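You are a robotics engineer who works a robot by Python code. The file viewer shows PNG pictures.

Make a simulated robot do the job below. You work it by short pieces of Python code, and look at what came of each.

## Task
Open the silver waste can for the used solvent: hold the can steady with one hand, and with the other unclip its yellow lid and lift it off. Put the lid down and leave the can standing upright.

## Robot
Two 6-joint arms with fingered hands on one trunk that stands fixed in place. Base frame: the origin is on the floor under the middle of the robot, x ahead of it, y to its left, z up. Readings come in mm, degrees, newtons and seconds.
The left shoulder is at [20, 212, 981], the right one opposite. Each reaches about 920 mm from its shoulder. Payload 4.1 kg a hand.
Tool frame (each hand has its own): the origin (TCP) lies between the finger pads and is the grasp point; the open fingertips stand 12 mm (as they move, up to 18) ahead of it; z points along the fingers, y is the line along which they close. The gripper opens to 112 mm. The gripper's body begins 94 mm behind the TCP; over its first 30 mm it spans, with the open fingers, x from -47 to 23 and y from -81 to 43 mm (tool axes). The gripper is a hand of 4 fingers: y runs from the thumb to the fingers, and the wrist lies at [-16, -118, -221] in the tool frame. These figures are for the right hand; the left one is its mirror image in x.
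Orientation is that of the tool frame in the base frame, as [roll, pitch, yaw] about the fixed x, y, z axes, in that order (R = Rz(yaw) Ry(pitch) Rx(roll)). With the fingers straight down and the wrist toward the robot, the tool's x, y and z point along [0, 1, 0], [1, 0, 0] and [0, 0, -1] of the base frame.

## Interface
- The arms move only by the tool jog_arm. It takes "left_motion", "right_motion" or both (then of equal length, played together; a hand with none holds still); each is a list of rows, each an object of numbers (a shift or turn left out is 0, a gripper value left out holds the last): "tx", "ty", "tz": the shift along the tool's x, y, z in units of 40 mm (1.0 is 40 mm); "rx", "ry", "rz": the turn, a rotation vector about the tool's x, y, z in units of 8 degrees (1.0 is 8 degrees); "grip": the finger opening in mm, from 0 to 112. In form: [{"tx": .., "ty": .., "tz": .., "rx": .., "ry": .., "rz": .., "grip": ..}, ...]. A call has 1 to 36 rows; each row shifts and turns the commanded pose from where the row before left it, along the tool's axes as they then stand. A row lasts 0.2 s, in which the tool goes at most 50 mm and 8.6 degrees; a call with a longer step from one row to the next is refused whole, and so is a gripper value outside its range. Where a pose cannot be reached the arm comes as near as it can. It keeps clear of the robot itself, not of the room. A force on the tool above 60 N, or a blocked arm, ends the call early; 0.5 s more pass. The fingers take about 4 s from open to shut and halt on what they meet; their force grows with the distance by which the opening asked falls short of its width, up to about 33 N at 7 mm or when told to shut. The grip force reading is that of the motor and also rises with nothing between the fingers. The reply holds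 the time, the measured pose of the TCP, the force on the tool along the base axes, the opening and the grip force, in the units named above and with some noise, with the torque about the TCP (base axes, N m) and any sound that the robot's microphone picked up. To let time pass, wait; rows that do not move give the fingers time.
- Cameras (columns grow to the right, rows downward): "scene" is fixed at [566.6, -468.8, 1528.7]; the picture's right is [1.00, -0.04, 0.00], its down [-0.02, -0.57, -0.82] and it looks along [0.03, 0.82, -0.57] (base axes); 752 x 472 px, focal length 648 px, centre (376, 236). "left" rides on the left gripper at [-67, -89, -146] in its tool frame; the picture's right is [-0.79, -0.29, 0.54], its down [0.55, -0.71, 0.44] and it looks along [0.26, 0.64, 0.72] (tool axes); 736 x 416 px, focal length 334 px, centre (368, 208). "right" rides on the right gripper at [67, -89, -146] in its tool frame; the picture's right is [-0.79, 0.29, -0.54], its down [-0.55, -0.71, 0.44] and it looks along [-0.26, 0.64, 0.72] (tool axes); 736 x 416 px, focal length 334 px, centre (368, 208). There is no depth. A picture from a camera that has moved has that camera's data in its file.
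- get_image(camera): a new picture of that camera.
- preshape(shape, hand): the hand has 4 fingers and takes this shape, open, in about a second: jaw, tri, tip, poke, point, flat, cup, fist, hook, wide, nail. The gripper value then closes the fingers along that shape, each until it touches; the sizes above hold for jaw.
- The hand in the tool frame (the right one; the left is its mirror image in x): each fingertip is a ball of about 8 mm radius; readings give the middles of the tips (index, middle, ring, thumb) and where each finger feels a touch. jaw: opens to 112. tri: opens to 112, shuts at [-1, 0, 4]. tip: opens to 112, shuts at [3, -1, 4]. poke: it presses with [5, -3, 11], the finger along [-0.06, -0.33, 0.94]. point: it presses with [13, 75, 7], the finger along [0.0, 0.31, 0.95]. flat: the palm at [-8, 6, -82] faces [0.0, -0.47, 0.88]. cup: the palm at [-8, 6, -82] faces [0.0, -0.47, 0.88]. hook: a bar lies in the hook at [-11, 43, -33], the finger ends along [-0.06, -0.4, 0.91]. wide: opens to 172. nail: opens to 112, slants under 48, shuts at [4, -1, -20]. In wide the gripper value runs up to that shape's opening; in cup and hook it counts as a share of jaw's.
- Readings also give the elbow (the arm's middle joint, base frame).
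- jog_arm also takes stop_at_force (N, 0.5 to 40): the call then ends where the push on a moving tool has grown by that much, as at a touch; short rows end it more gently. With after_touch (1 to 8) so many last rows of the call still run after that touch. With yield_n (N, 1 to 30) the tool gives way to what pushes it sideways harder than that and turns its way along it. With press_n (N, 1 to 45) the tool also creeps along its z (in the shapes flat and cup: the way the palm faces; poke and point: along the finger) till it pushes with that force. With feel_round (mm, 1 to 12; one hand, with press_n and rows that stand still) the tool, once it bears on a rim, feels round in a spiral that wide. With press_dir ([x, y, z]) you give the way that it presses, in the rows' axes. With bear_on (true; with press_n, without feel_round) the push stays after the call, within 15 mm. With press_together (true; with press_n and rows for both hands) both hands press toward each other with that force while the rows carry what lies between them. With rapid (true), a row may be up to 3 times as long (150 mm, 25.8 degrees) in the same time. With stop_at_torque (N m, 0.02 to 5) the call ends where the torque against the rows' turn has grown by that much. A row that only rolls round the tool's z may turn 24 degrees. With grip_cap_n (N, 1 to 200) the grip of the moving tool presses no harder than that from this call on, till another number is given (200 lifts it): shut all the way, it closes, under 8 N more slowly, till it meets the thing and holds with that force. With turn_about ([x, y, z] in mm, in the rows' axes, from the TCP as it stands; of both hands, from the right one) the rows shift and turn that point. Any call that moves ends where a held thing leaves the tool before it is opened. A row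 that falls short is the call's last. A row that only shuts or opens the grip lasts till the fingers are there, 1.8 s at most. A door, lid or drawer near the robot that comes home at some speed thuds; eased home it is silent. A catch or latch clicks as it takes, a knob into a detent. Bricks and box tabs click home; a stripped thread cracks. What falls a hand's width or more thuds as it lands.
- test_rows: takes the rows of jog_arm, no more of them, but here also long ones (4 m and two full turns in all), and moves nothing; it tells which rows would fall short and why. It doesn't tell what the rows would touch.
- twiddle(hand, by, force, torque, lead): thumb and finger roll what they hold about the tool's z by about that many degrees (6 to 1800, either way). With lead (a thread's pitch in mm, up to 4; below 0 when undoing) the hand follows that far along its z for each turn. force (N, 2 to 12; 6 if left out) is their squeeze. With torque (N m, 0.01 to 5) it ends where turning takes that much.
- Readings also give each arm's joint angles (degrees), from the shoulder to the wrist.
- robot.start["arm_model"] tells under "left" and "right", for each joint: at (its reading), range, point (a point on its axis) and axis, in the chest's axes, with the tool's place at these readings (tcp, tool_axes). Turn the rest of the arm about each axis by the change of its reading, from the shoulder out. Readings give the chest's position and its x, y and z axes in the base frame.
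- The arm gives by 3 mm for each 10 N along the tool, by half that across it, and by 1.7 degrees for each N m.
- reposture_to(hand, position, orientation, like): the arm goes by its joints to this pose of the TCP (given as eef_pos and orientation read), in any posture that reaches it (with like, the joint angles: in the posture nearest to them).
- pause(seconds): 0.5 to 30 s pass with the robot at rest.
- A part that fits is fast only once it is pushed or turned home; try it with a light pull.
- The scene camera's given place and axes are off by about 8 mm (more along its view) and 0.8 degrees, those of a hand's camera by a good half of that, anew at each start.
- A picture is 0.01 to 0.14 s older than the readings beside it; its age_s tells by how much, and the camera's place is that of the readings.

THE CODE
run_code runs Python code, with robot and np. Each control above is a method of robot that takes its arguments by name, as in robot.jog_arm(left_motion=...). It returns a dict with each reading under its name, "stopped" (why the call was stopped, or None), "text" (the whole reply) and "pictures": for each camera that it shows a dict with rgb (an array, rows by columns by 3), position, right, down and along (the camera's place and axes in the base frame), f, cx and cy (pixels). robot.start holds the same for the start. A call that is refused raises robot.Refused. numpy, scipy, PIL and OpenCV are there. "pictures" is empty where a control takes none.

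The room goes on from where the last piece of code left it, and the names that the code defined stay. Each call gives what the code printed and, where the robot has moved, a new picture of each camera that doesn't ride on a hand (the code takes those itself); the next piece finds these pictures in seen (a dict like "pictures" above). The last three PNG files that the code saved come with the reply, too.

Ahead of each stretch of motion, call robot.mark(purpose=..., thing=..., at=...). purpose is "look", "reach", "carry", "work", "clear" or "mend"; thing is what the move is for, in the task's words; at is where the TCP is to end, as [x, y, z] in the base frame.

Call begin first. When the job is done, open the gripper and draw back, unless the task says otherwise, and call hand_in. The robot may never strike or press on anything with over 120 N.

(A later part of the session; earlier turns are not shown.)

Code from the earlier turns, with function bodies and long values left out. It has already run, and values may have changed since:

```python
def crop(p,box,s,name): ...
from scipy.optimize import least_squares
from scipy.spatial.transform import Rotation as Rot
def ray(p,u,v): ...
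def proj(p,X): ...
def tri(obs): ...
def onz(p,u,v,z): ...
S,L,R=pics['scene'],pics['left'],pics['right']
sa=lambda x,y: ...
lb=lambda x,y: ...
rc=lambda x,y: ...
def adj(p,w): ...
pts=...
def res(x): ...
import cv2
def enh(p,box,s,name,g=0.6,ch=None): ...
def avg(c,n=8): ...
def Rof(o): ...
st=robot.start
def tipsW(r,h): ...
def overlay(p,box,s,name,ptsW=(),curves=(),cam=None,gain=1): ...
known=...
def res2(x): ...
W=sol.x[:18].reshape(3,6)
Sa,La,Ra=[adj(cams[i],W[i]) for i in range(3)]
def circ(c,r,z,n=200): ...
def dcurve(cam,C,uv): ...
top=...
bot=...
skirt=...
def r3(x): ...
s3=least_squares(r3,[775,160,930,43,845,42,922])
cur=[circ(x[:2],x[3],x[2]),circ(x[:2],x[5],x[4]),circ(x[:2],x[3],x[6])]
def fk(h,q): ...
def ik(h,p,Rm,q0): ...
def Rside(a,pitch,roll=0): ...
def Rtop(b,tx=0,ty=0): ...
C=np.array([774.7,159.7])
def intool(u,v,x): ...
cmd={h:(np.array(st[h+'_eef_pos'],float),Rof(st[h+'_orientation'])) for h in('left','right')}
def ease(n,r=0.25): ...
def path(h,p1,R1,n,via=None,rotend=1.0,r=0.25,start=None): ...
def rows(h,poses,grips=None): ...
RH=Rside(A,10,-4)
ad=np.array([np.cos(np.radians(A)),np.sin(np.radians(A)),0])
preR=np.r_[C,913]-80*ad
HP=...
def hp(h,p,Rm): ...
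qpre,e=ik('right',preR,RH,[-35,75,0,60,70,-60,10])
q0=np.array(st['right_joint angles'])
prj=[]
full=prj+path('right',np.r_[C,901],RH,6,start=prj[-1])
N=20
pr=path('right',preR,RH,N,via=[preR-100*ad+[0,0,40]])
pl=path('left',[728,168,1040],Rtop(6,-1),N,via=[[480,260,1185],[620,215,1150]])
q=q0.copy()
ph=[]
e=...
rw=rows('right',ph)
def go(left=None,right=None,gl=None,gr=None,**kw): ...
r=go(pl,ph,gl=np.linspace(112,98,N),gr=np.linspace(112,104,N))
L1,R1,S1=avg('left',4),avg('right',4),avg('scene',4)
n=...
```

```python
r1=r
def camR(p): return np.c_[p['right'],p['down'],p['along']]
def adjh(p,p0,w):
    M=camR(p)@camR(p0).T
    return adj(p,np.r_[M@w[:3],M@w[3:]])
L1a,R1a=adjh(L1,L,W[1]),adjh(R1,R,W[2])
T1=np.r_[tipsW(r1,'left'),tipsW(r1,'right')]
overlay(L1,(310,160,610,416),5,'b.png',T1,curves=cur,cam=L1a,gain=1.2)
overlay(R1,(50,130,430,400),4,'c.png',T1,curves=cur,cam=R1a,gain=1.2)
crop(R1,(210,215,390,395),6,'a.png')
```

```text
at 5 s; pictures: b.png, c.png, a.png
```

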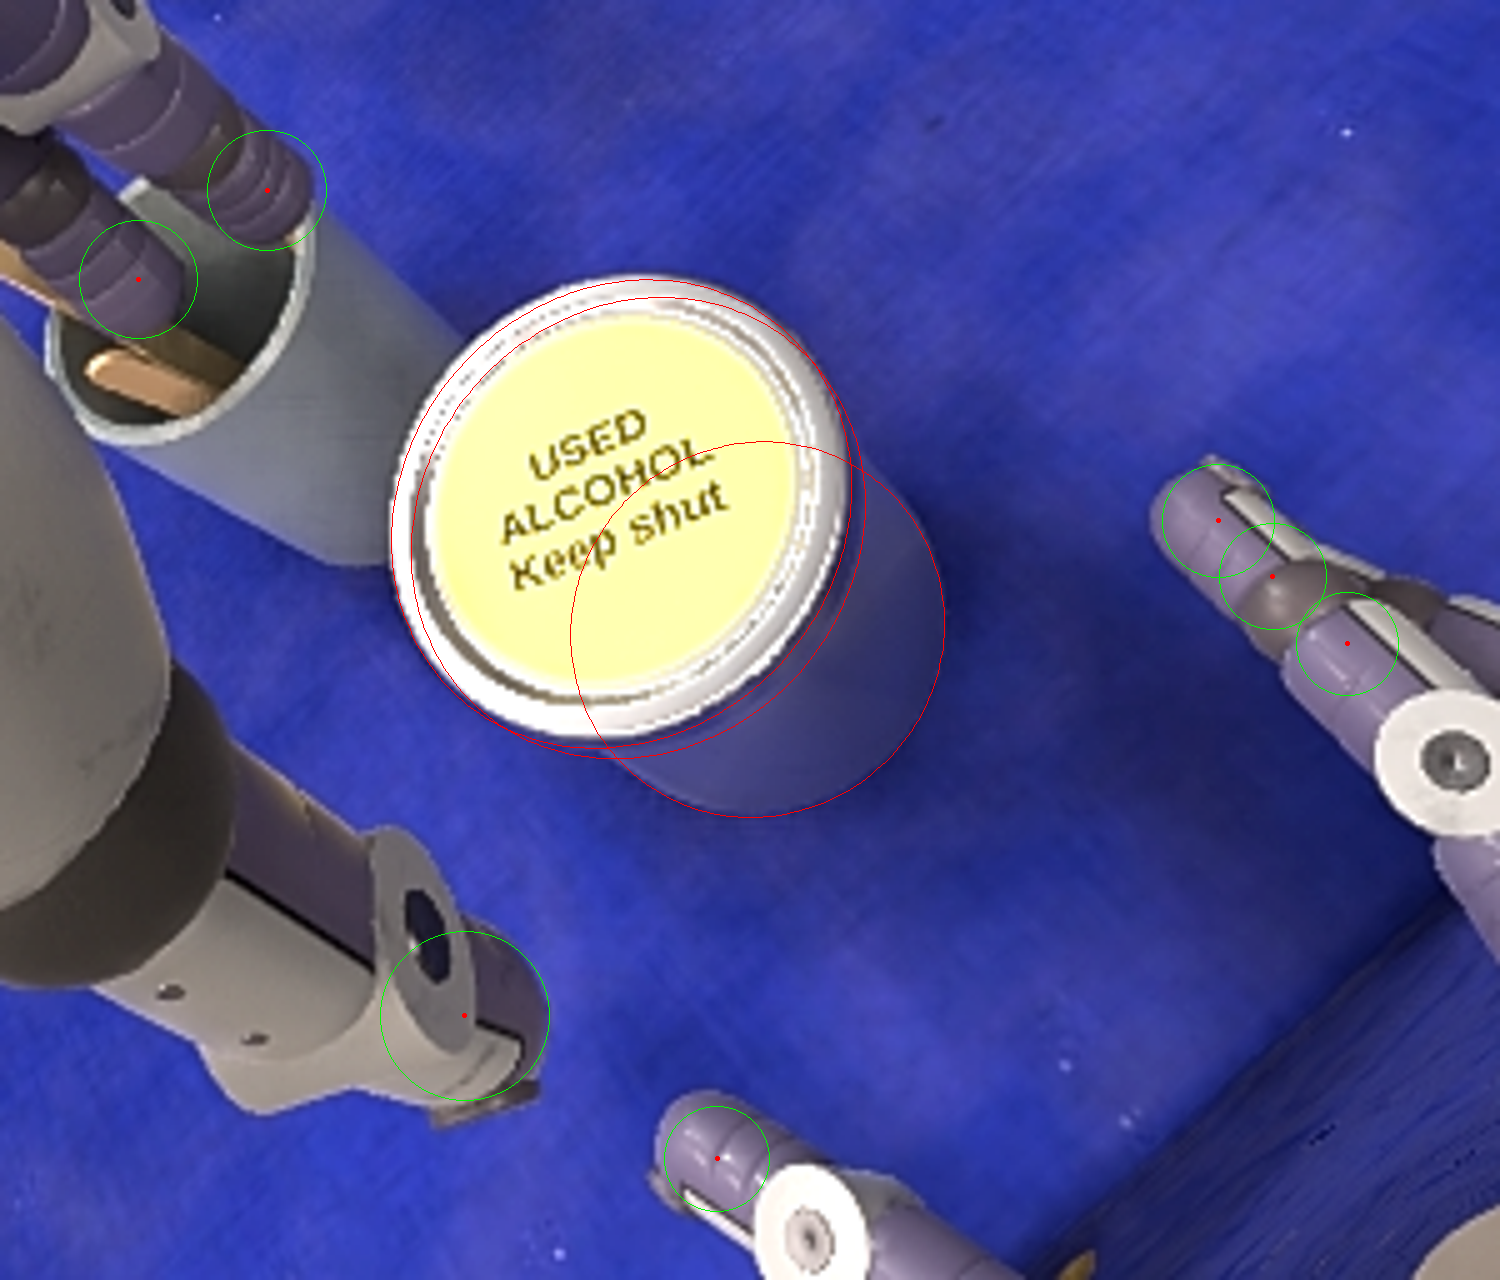

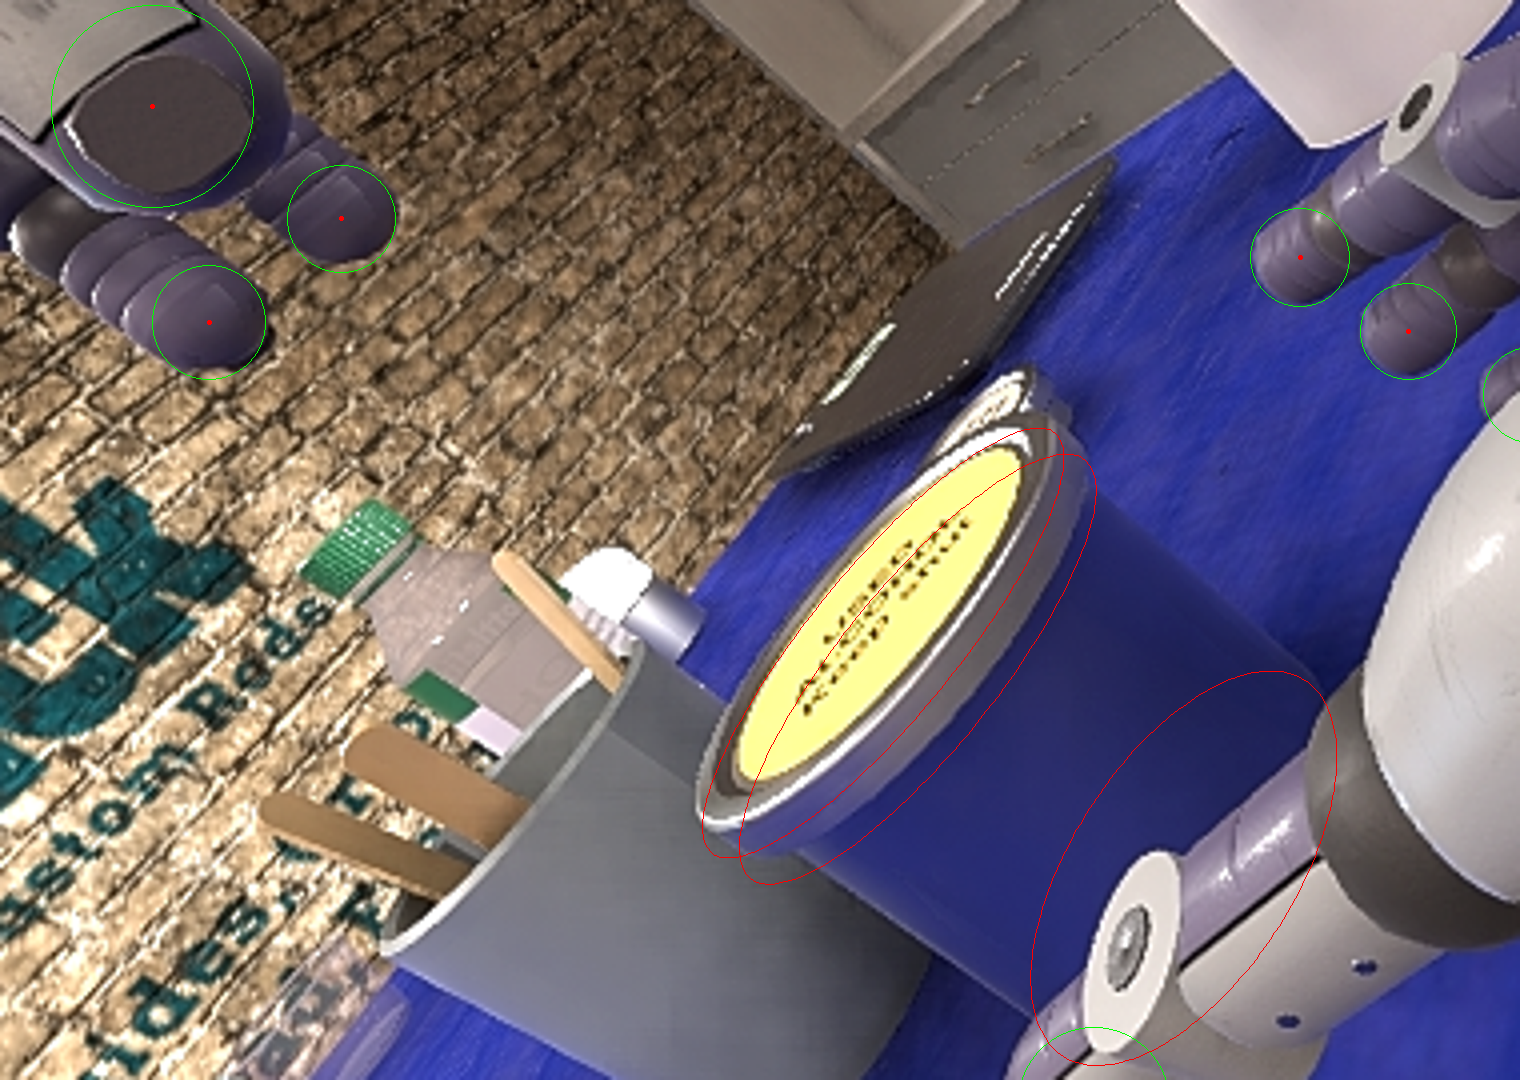

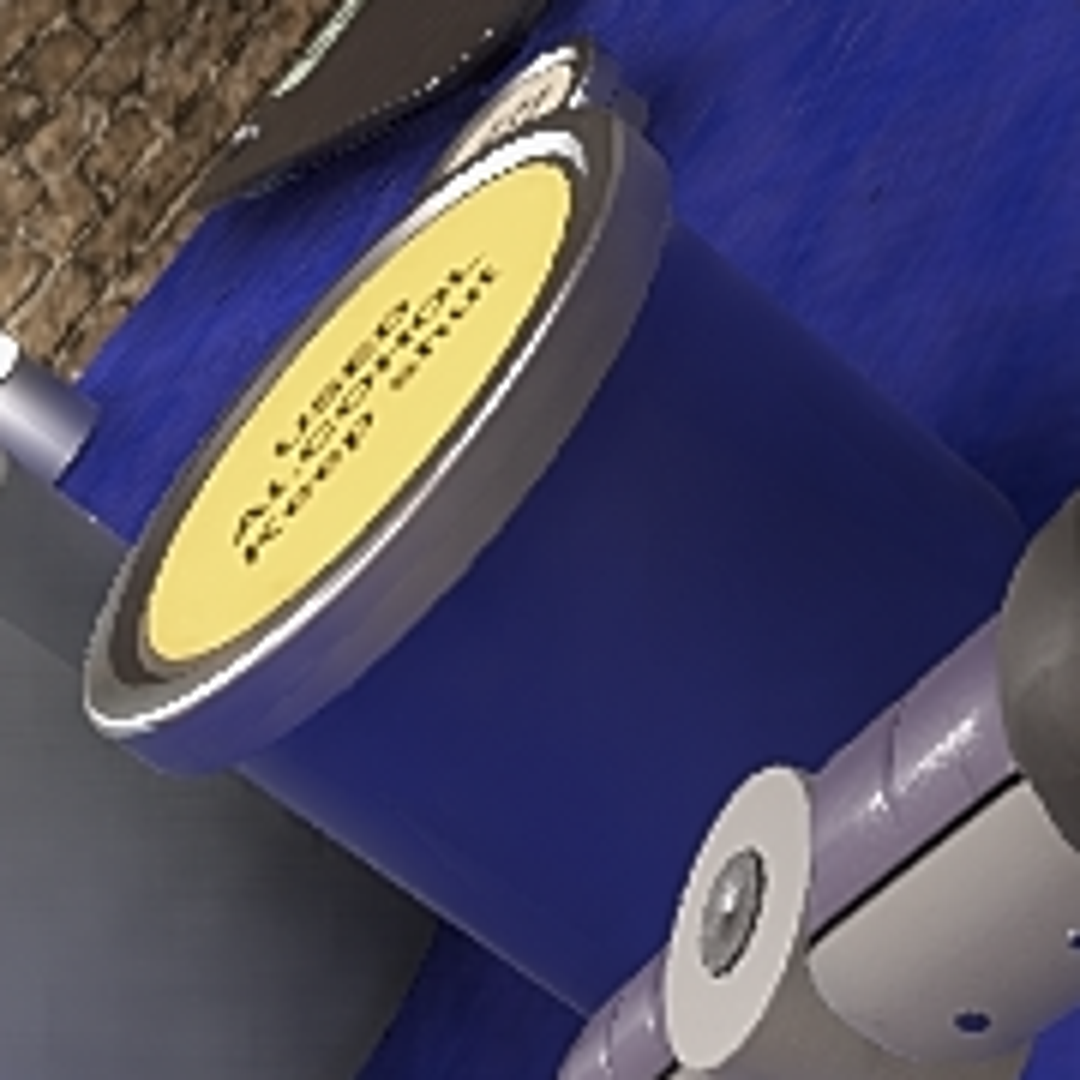

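```python
ra=lambda x,y:(210+x/6,215+y/6); lb1=lambda x,y:(310+x/5,160+y/5)
top2=[(R1a,ra(*q)) for q in [(84,700),(115,737),(300,615),(480,420),(600,225),(620,140),(570,110),(400,220),(200,450)]]+[(L1a,lb1(*q)) for q in [(388,530),(640,272),(850,480),(600,743),(460,350),(770,665),(790,330),(440,670)]]
sk2=[(R1a,ra(*q)) for q in [(190,776),(350,688),(470,568),(600,385),(668,200)]]
bot2=[(L1a,lb1(*q)) for q in [(945,620),(750,815),(880,760),(650,785)]]
side2=[(R1a,ra(*q)) for q in [(250,780),(570,1003),(700,238),(970,472)]]
def dside(c,uv,cx,cy,rb):
    o,d=ray(c,*uv); n=np.array([-d[1],d[0]]); n/=np.linalg.norm(n); return abs((np.array([cx,cy])-o[:2])@n)-rb
def r5(x):
    cx,cy,zt,rt,zb,rb,zs=x
    return [dcurve(c,circ((cx,cy),rt,zt),uv) for c,uv in top2]+[dcurve(c,circ((cx,cy),rb,zb),uv) for c,uv in bot2+bot]+[dcurve(c,circ((cx,cy),rt,zs),uv) for c,uv in sk2]+[1.5*dside(c,uv,cx,cy,rb) for c,uv in side2]
s5=least_squares(r5,s3.x); print(s5.x.round(1),np.round(s5.fun,1))
x=s5.x; cur=[circ(x[:2],x[3],x[2]),circ(x[:2],x[5],x[4]),circ(x[:2],x[3],x[6])]
# table specks seen by both left views
print(tri([(L1a,*lb1(1347,132)),(Sa,0,0)][:1]+[(La,0,0)][:0]+[(R1a,0,0)][:0]) if False else '')
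print('speck',tri([(L1a,*lb1(1127,1122)),(La,1069/2,257/2),(Ra,359/2,248/2)]))
overlay(S1,(290,150,600,440),4,'a.png',T1,curves=cur,cam=Sa,gain=1.2)
```

```text
[774.  158.1 936.   41.7 860.2  38.1 927.9] [ 0.7  0.3  1.2  0.2  0.4  0.6  0.5  0.4  0.5  0.8  0.2  0.2  0.8  1.5
  0.1  0.2  0.1  0.7  0.4  1.3  1.3  0.7  0.1  0.1  0.2  1.6  1.1  0.7
  0.7  0.3  0.7  0.   0.1  0.8  0.1  0.4  0.1  0.2 -1.1 -0.3  0.2  0.7]

speck (array([674.5, 132. , 856.4]), [1.3, 1.0, 2.2])
at 5 s; pictures: a.png
```

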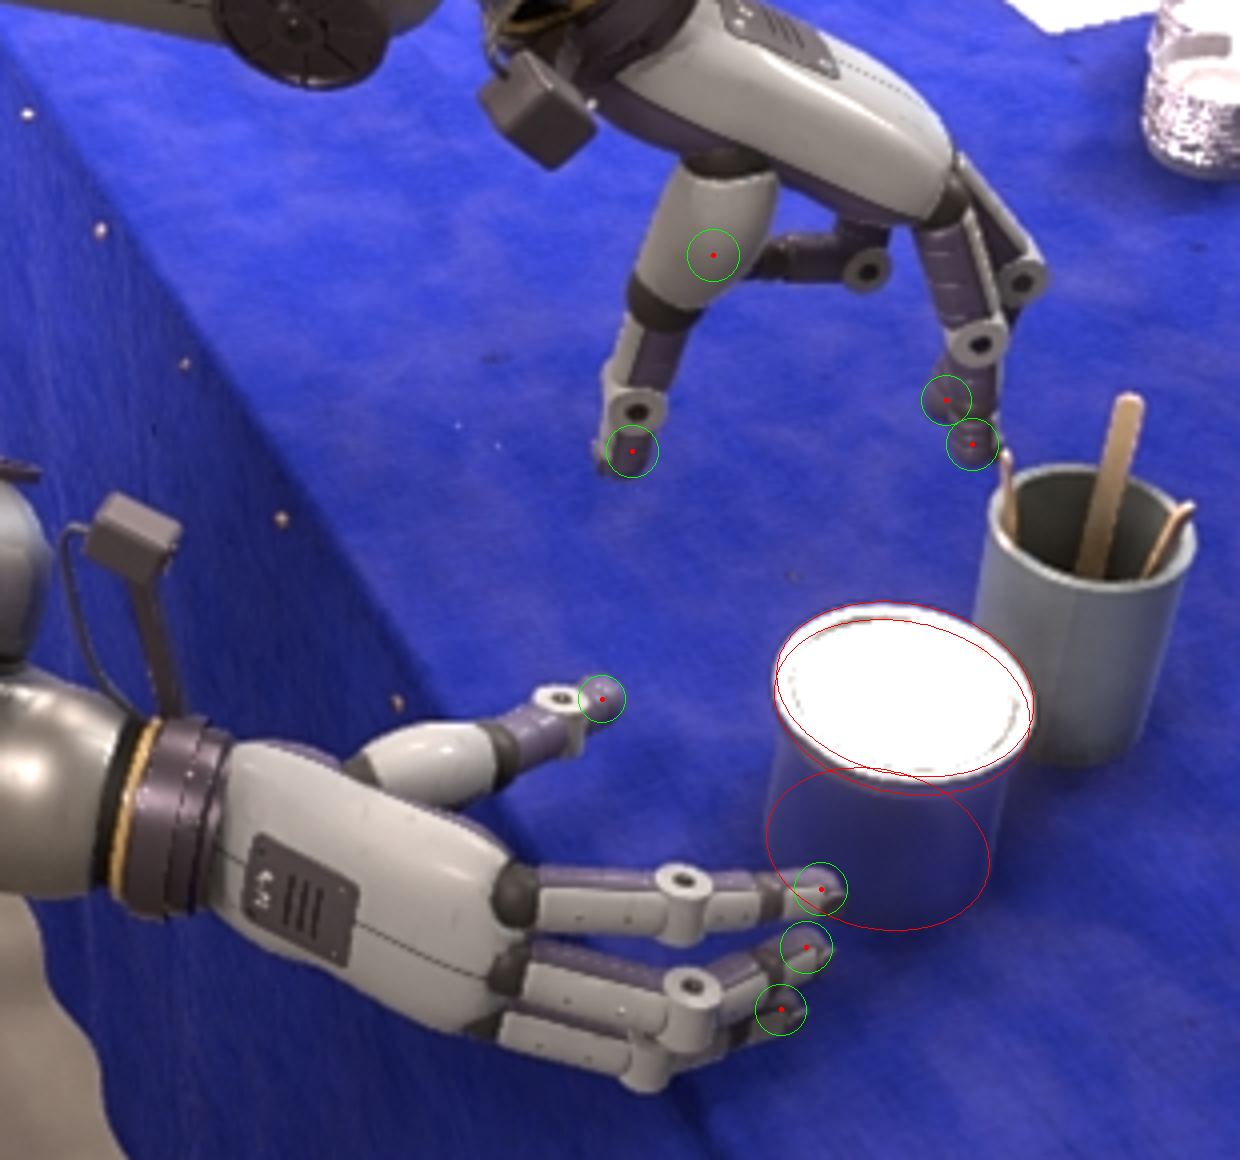

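```python
rc1=lambda x,y:(50+x/4,130+y/4); sa1=lambda x,y:(290+x/4,150+y/4)
ptsB=[dict(o) for i,o in enumerate(pts) if i not in(8,9)]
ptsB[-3].update({4:rc1(268,808),3:(606/2,410/2)}); ptsB[-2].update({4:rc1(354,742),3:lb1(92,363)}); ptsB[-1].update({4:rc1(499,557)})
ptsB[-4].update({3:(872/2,209/2)})
ptsB.append({3:lb1(1127,1122),1:(1069/2,257/2),2:(359/2,248/2)})
knownB=known+[(3,T1[0],lb1(260,188)),(3,T1[1],lb1(130,283)),(3,T1[4],lb1(1206,517)),(3,T1[7],lb1(708,1143)),
(4,T1[0],rc1(343,210)),(4,T1[1],rc1(213,318)),(4,T1[4],rc1(1302,255)),(4,T1[5],rc1(1410,328)),
(0,T1[0],sa1(973,444)),(0,T1[3],sa1(627,449)),(0,T1[4],sa1(818,886)),(0,T1[5],sa1(805,944)),(0,T1[7],sa1(600,697))]
cid={id(Sa):0,id(La):1,id(Ra):2,id(L1a):3,id(R1a):4}
def camsB(x):
    w=x[:18].reshape(3,6); n=x[18:42].reshape(4,6)
    return [adj(S,w[0]),adj(adj(L,w[1]),n[0]),adj(adj(R,w[2]),n[1]),adj(adjh(L1,L,w[1]),n[2]),adj(adjh(R1,R,w[2]),n[3])]
def dc(c,uv,cx,cy,rr,z):
    P=onz(c,*uv,z); 
    q=proj(c,circ((cx,cy),rr,z,90)); return cv2.pointPolygonTest((q*1).astype(np.float32),(float(uv[0]),float(uv[1])),False)*0+np.sign(np.hypot(P[0]-cx,P[1]-cy)-rr)*dcurve(c,circ((cx,cy),rr,z,90),uv)
def resB(x):
    cs=camsB(x); cx,cy,zt,rt,zb,rb,zs=x[42:49]; X=x[49:].reshape(-1,3); r=[]
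    for o,P in zip(ptsB,X):
        for c,uv in o.items(): r+=list((proj(cs[c],P)-uv)/0.6)
    for c,P,uv in knownB: r+=list((proj(cs[c],P)-uv)/1.2)
    r+=list((X[:8,2]-X[:8,2].mean())/0.5)+[(X[-1,2]-zb)/1]
    r+=[dc(cs[cid[id(c)]],uv,cx,cy,rt,zt)/.7 for c,uv in top+top2]+[dc(cs[cid[id(c)]],uv,cx,cy,rb,zb)/.8 for c,uv in bot+bot2]+[dc(cs[cid[id(c)]],uv,cx,cy,rt,zs)/.7 for c,uv in skirt+sk2]+[2*dside(cs[4],uv,cx,cy,rb) for c,uv in side2]
    for i,(a,b) in enumerate([(6,.6),(3,.3),(3,.3)]+[(.6,.12)]*4): r+=list(x[6*i:6*i+3]/a)+list(x[6*i+3:6*i+6]/b)
    return np.array(r)
x0=np.r_[W.ravel(),np.zeros(24),s5.x]; cs=camsB(x0)
x0=np.r_[x0,np.ravel([tri([(cs[c],*uv) for c,uv in o.items()])[0] for o in ptsB])]
sB=least_squares(resB,x0,loss='soft_l1',max_nfev=25)
W=sB.x[:18].reshape(3,6); print(sB.cost,W.round(2),sB.x[18:42].reshape(4,6).round(2),sB.x[42:49].round(1),sB.x[49:].reshape(-1,3).round(1),sep='\n')
```

```text
38.761513907590775
[[ 1.81  4.27 -0.55 -0.92  0.1   0.44]
 [-7.19 -1.71  5.01 -0.6  -0.25  0.5 ]
 [-0.26 -0.08 -0.32 -0.17 -0.18 -0.14]]
[[-0.08  0.08  0.33 -0.03 -0.06  0.  ]
 [ 0.08  0.5  -0.25 -0.04 -0.02 -0.03]
 [-0.04 -0.14 -0.2  -0.01  0.03  0.04]
 [-0.36  0.01 -0.39 -0.   -0.01 -0.01]]
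[774.1 158.2 934.7  42.1 860.8  38.4 926.8]
[[ 698.9   40.8  832.7]
 [ 656.4  153.1  832.8]
 [ 613.6  265.1  832.8]
 [ 570.8  376.9  832.7]
 [ 527.9  489.5  832.7]
 [ 742.8  -71.5  832.8]
 [ 443.   713.8  832.8]
 [ 400.1  824.3  832.8]
 [1009.4   94.6  879.1]
 [ 871.4  258.8  976.3]
 [ 819.2  228.4  977.5]
 [ 874.2  198.5  977.3]
 [ 672.4  130.9  860.4]]
at 5 s; pictures: none, as the robot has not moved
```

```python
C=sB.x[42:44].copy(); Sa=adj(S,W[0]); x=sB.x[42:49]; cur=[circ(x[:2],x[3],x[2]),circ(x[:2],x[5],x[4]),circ(x[:2],x[3],x[6])]
gR=np.r_[C-1.5*ad,901.8]
n=8
pr=path('right',gR,None,n,via=[np.r_[C-35*ad,903]],r=.35)
pl=path('left',np.r_[C,985],None,n,via=[np.r_[C-[8,-2],1025]],r=.35)
robot.mark(purpose='reach',thing='silver waste can',at=[float(v) for v in gR.round()])
r=go(pl,pr,gl=[105]*n,gr=[None]*5+[100,96,92])
if not r['stopped'] and np.linalg.norm(r['right_ft_force'])<3:
    r=go(right=[cmd['right']]*5,gr=[84,76,66,None,None])
def look(r,boxS=(340,170,620,440),boxL=(0,0,736,416),boxR=(0,0,736,416),s=(4,2,2),curves=None,tips=True):
    global L2,R2,S2,L2a,R2a
    L2,R2,S2=avg('left',3),avg('right',3),avg('scene',3); L2a,R2a=adjh(L2,L,W[1]),adjh(R2,R,W[2])
    T=np.r_[tipsW(r,'left'),tipsW(r,'right')] if tips else (); cv=cur if curves is None else curves
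    overlay(S2,boxS,s[0],'a.png',(),cv,Sa,1.2);overlay(L2,boxL,s[1],'b.png',T,cv,L2a,1.1);overlay(R2,boxR,s[2],'c.png',T,cv,R2a,1.1)
look(r)
```

```text
Traceback (most recent call last):
  File "code15", line 3, in <module>
    gR=np.r_[C-1.5*ad,901.8]
             ~^~~~~~~
ValueError: operands could not be broadcast together with shapes (2,) (3,)
at 5 s; pictures: none, as the robot has not moved
```

```python
gR=np.r_[C-1.5*ad[:2],901.8]
n=8
pr=path('right',gR,None,n,via=[np.r_[C-35*ad[:2],903]],r=.35)
pl=path('left',np.r_[C,985],None,n,via=[np.r_[C-[8,-2],1025]],r=.35)
robot.mark(purpose='reach',thing='silver waste can',at=[float(v) for v in gR.round()])
r=go(pl,pr,gl=[105]*n,gr=[None]*5+[100,96,92])
if not r['stopped'] and np.linalg.norm(r['right_ft_force'])<3:
    r=go(right=[cmd['right']]*3,gr=[66,None,None])
def look(r,boxS=(340,170,620,440),boxL=(0,0,736,416),boxR=(0,0,736,416),s=(4,2,2),curves=None,tips=True):
    global L2,R2,S2,L2a,R2a
    L2,R2,S2=avg('left',3),avg('right',3),avg('scene',3); L2a,R2a=adjh(L2,L,W[1]),adjh(R2,R,W[2])
    T=np.r_[tipsW(r,'left'),tipsW(r,'right')] if tips else (); cv=cur if curves is None else curves
    overlay(S2,boxS,s[0],'a.png',(),cv,Sa,1.2);overlay(L2,boxL,s[1],'b.png',T,cv,L2a,1.1);overlay(R2,boxR,s[2],'c.png',T,cv,R2a,1.1)
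look(r)
```

```text
clock: 6.7
left_eef_pos: [752.0, 163.0, 1021.5]
left_orientation: [179.2, 0.1, 95.9]
left_ft_force: [-0.2, -0.7, 0.1]
left_torque: [0.03, -0.01, 0.02]
left_finger_gap: 104.6
left_gripper_force: 0.1
left_shape: tri
left_fingertips: [[-12.2, 60.0, 5.1], [10.4, 59.8, 5.0], [26.3, -22.3, -44.7], [0.5, -60.8, 2.9]]
left_joint angles: [-17.1, 63.4, 0.0, 21.2, -32.9, 65.4, 21.9]
left_elbow: [351.9, 161.8, 1141.0]
left hand out of reach, approached as far as the arm can: row 4 (row 4: the arm is stretched; short by 8.0 mm and 0.0 degrees)
right_eef_pos: [738.1, 143.7, 905.2]
right_orientation: [158.8, -79.0, 45.6]
right_ft_force: [-1.4, 0.5, -0.3]
right_torque: [0.01, -0.01, 0.02]
right_finger_gap: 102.3
right_gripper_force: 0.1
right_shape: jaw
right_fingertips: [[12.6, 59.1, 4.1], [-10.0, 59.6, 4.0], [-33.6, 60.2, -0.1], [-0.1, -61.7, 2.6]]
right_joint angles: [-37.8, 81.9, 0.0, 49.6, 63.4, -61.8, 19.0]
right_elbow: [314.1, 0.4, 1073.0]
left joints allow a turn about the tool's z of: [0.0, -10.0]
right joints allow a turn about the tool's z of: [100.0, -220.0]
chest position: [-0.7, -0.6, 980.2]
chest axes: [[1.0, 0.0, 0.0], [0.0, 1.0, 0.0], [0.0, 0.0, 1.0]]
clock: 8.3
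left_eef_pos: [752.0, 163.0, 1021.5]
left_orientation: [179.2, 0.1, 95.9]
left_ft_force: [0.4, -0.1, -0.2]
left_mean force: [0.02, 0.03, 0.01]
left_torque: [0.02, 0.0, -0.01]
left_finger_gap: 104.6
left_gripper_force: 0.1
left_shape: tri
left_fingertips: [[-12.2, 60.0, 5.1], [10.4, 59.8, 5.0], [26.3, -22.3, -44.7], [0.5, -60.8, 2.9]]
left_joint angles: [-17.1, 63.4, 0.0, 21.3, -32.9, 65.4, 21.9]
left_elbow: [351.9, 161.8, 1141.0]
right_eef_pos: [737.8, 143.9, 905.4]
right_orientation: [158.8, -79.0, 45.6]
right_ft_force: [-0.2, -0.1, -0.3]
right_mean force: [0.11, 0.0, 0.01]
right_torque: [0.03, 0.0, -0.02]
right_finger_gap: 65.5
right_gripper_force: 0.1
right_shape: jaw
right_fingertips: [[9.7, 39.7, 5.3], [-11.5, 40.1, 3.7], [-32.0, 40.9, 0.5], [0.1, -42.1, 3.0]]
right_joint angles: [-37.8, 81.9, 0.0, 49.7, 63.3, -61.8, 19.2]
right_elbow: [313.7, -0.6, 1072.9]
right joints allow a turn about the tool's z of: [100.0, -220.0]
chest position: [-0.7, -0.6, 980.2]
chest axes: [[1.0, 0.0, 0.0], [0.0, 1.0, 0.0], [0.0, 0.0, 1.0]]
at 8 s; pictures: scene, a.png, b.png, c.png
```

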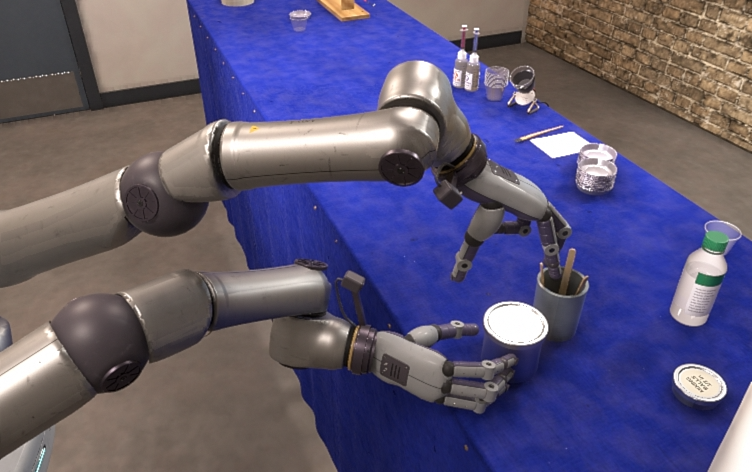

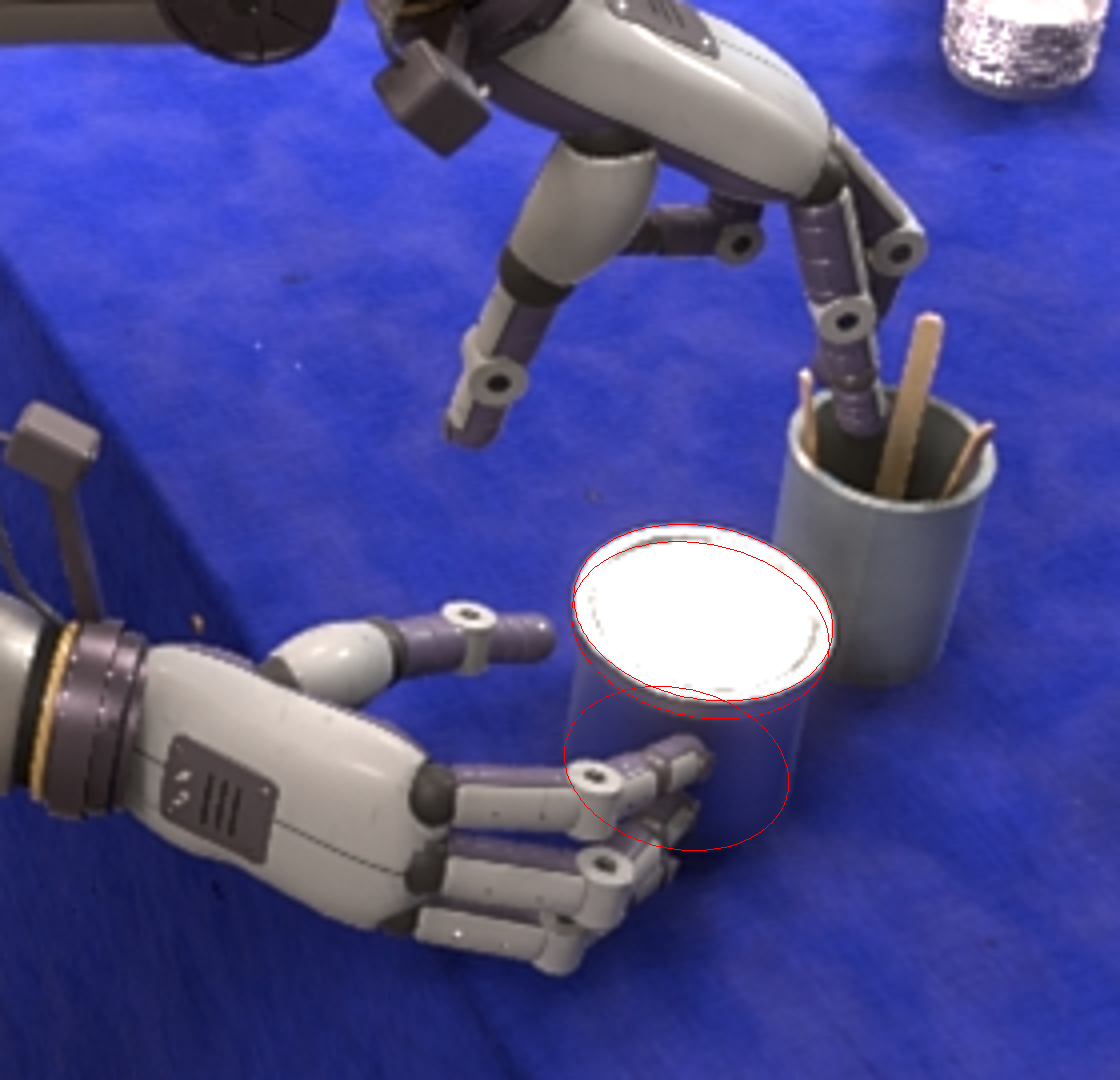

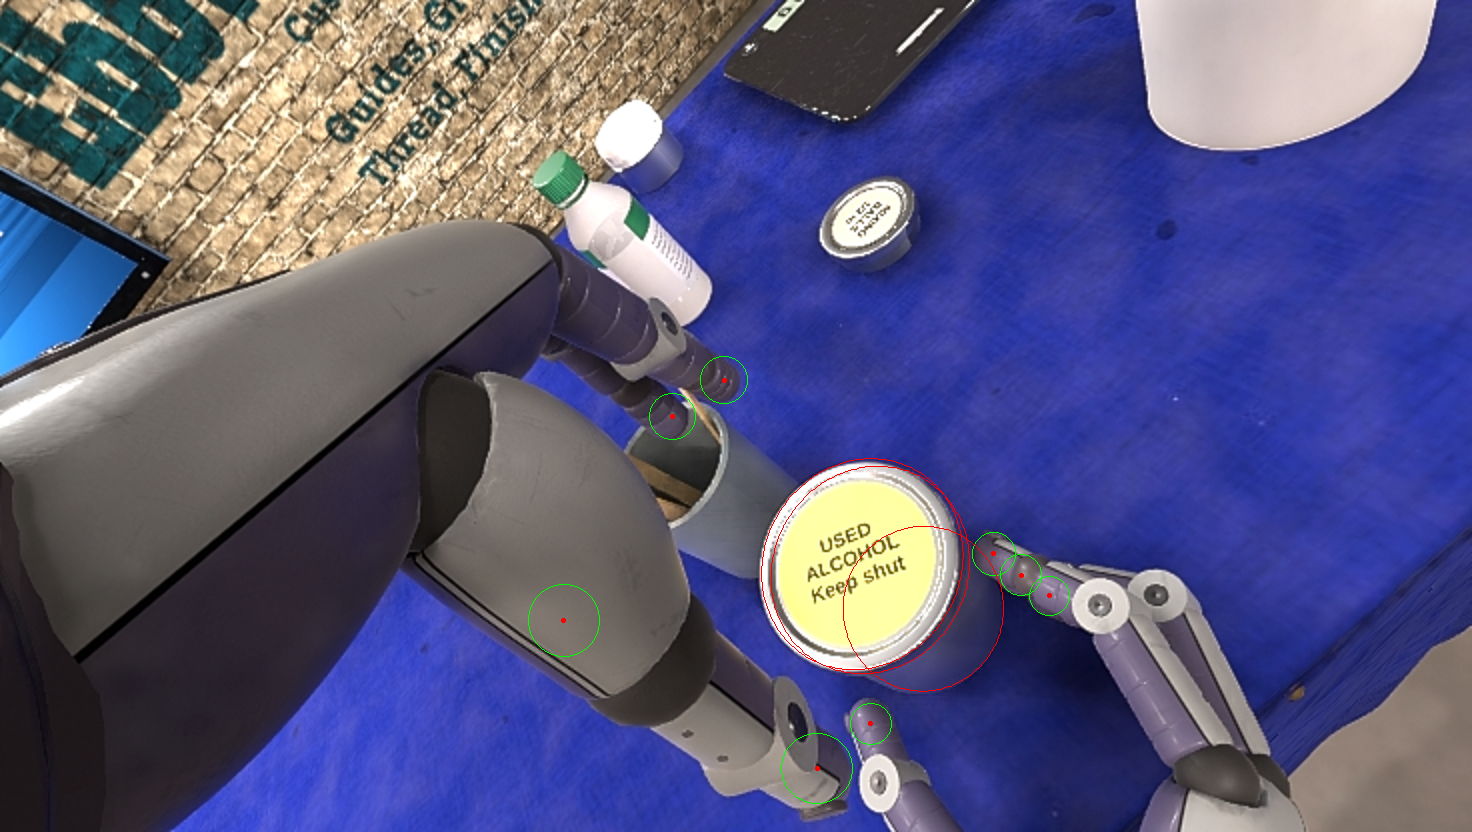

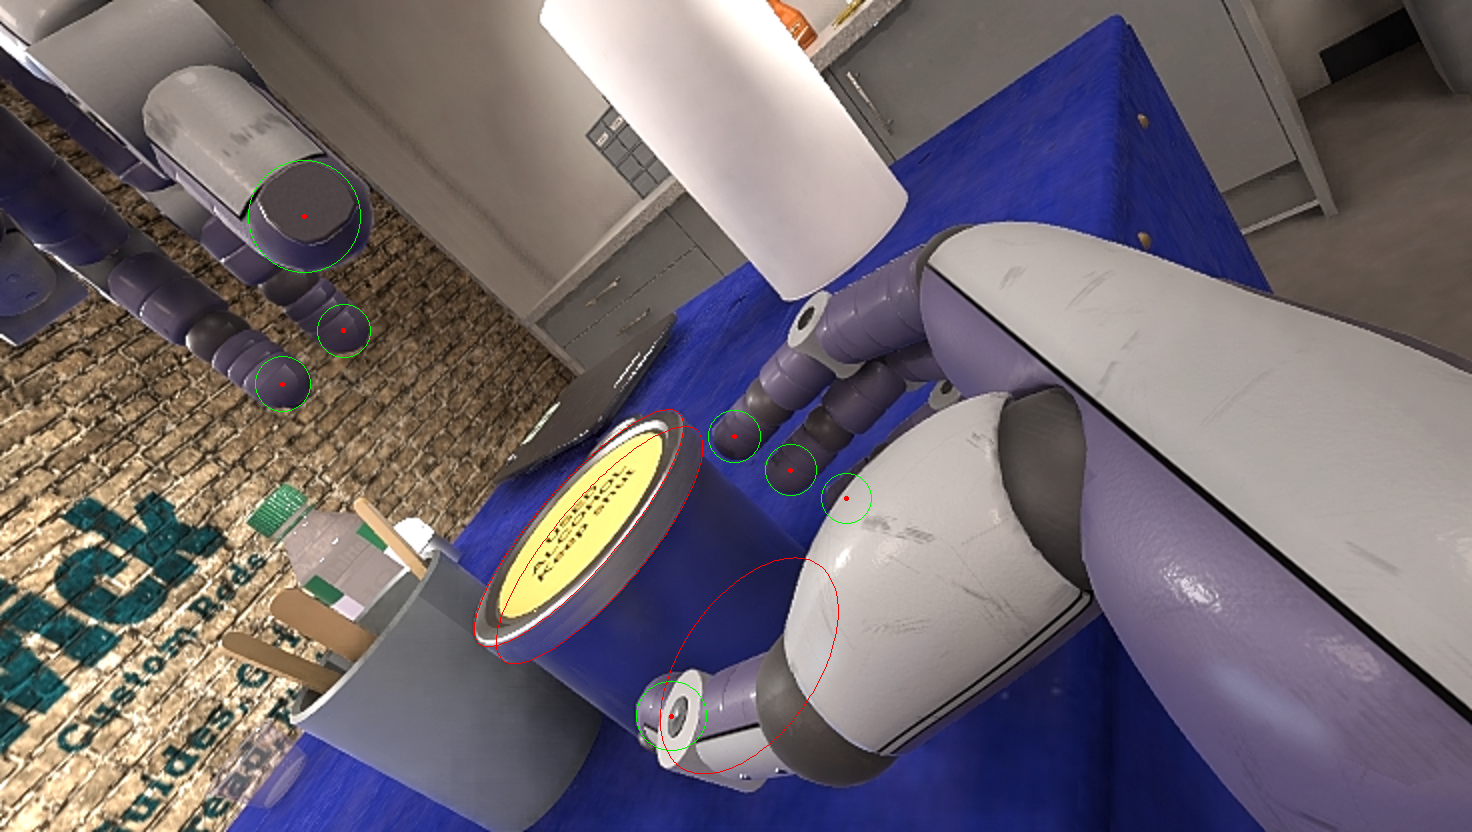

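```python
print(pr[3][0],r['right_eef_pos'])
cmd['right']=pr[3]; cmd['left']=(np.array(r['left_eef_pos'])+[-.6,1,.6],Rtop(6,-1))
def go(left=None,right=None,gl=None,gr=None,**kw):
    a={}
    if left: a['left_motion']=rows('left',left,gl)
    if right: a['right_motion']=rows('right',right,gr)
    t=robot.test_rows(**a)['text']
    assert 'every row is in reach' in t, t
    r=robot.jog_arm(**a,**kw); r['ok']=not r['stopped'] and 'out of reach' not in r['text']
    for h,ps in(('left',left),('right',right)):
        if ps: cmd[h]=ps[-1] if r['ok'] else (np.array(r[h+'_eef_pos'],float),Rof(r[h+'_orientation']))
    print('\n'.join(l for l in r['text'].split('\n') if not l.startswith('chest') and 'allow' not in l and 'elbow:' not in l)); return r
pr=[cmd['right']]+path('right',gR,None,6,r=.35)
robot.mark(purpose='mend',thing='silver waste can',at=[float(v) for v in gR.round()])
r=go(right=pr,gr=[96]+[None]*6)
if r['ok'] and np.linalg.norm(np.array(r['right_eef_pos'])-gR)<3 and np.linalg.norm(r['right_ft_force'])<3:
    robot.mark(purpose='reach',thing='silver waste can',at=[float(v) for v in gR.round()])
    r=go(right=[cmd['right']]*3,gr=[66,None,None])
look(r)
```

```text
[739.62109524 143.15854457 905.2       ] [737.8, 143.9, 905.4]
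clock: 10.5
left_eef_pos: [752.0, 163.1, 1021.5]
left_orientation: [179.2, 0.1, 95.9]
left_ft_force: [-0.8, -0.3, 0.3]
left_torque: [-0.01, -0.01, 0.02]
left_finger_gap: 104.6
left_gripper_force: 0.0
left_shape: tri
left_fingertips: [[-12.2, 60.0, 5.1], [10.4, 59.8, 5.0], [26.3, -22.3, -44.7], [0.5, -60.8, 2.9]]
left_joint angles: [-17.1, 63.6, 0.0, 20.8, -32.9, 65.6, 21.7]
right_eef_pos: [773.3, 157.2, 901.8]
right_orientation: [158.8, -79.0, 45.6]
right_ft_force: [-0.3, -0.8, -0.3]
right_torque: [0.0, -0.01, 0.0]
right_finger_gap: 97.1
right_gripper_force: 0.1
right_shape: jaw
right_fingertips: [[11.0, 54.9, 5.5], [-11.2, 55.4, 4.0], [-33.0, 55.5, 0.5], [0.3, -56.2, 3.2]]
right_joint angles: [-36.3, 89.8, 0.0, 29.6, 69.0, -55.7, 6.7]
clock: 12.2
left_eef_pos: [752.0, 163.1, 1021.5]
left_orientation: [179.2, 0.1, 95.9]
left_ft_force: [-0.3, 0.3, 0.0]
left_mean force: [0.0, 0.04, 0.09]
left_torque: [0.0, -0.01, -0.01]
left_finger_gap: 104.6
left_gripper_force: 0.1
left_shape: tri
left_fingertips: [[-12.2, 60.0, 5.1], [10.4, 59.8, 5.0], [26.3, -22.3, -44.7], [0.5, -60.8, 2.9]]
left_joint angles: [-17.1, 63.6, 0.0, 20.8, -32.8, 65.6, 21.7]
right_eef_pos: [773.2, 157.2, 902.1]
right_orientation: [158.8, -79.0, 45.6]
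right_ft_force: [0.8, -0.3, -0.4]
right_mean force: [-0.26, -0.23, 0.01]
right_torque: [0.01, -0.01, -0.03]
right_finger_gap: 68.9
right_gripper_force: 15.7
right_shape: jaw
right_fingertips: [[10.3, 43.2, 3.6], [-11.8, 43.4, 4.0], [-32.2, 40.8, -0.4], [0.3, -45.3, 4.1]]
right_touch: [[10.4, 38.2, 1.7], [-10.8, 36.8, 4.5], [-30.6, 36.3, 2.1], [0.5, -38.8, 4.1]]
right_joint angles: [-36.3, 89.8, 0.0, 29.7, 68.9, -55.7, 6.8]
at 12 s; pictures: scene, a.png, b.png, c.png
```

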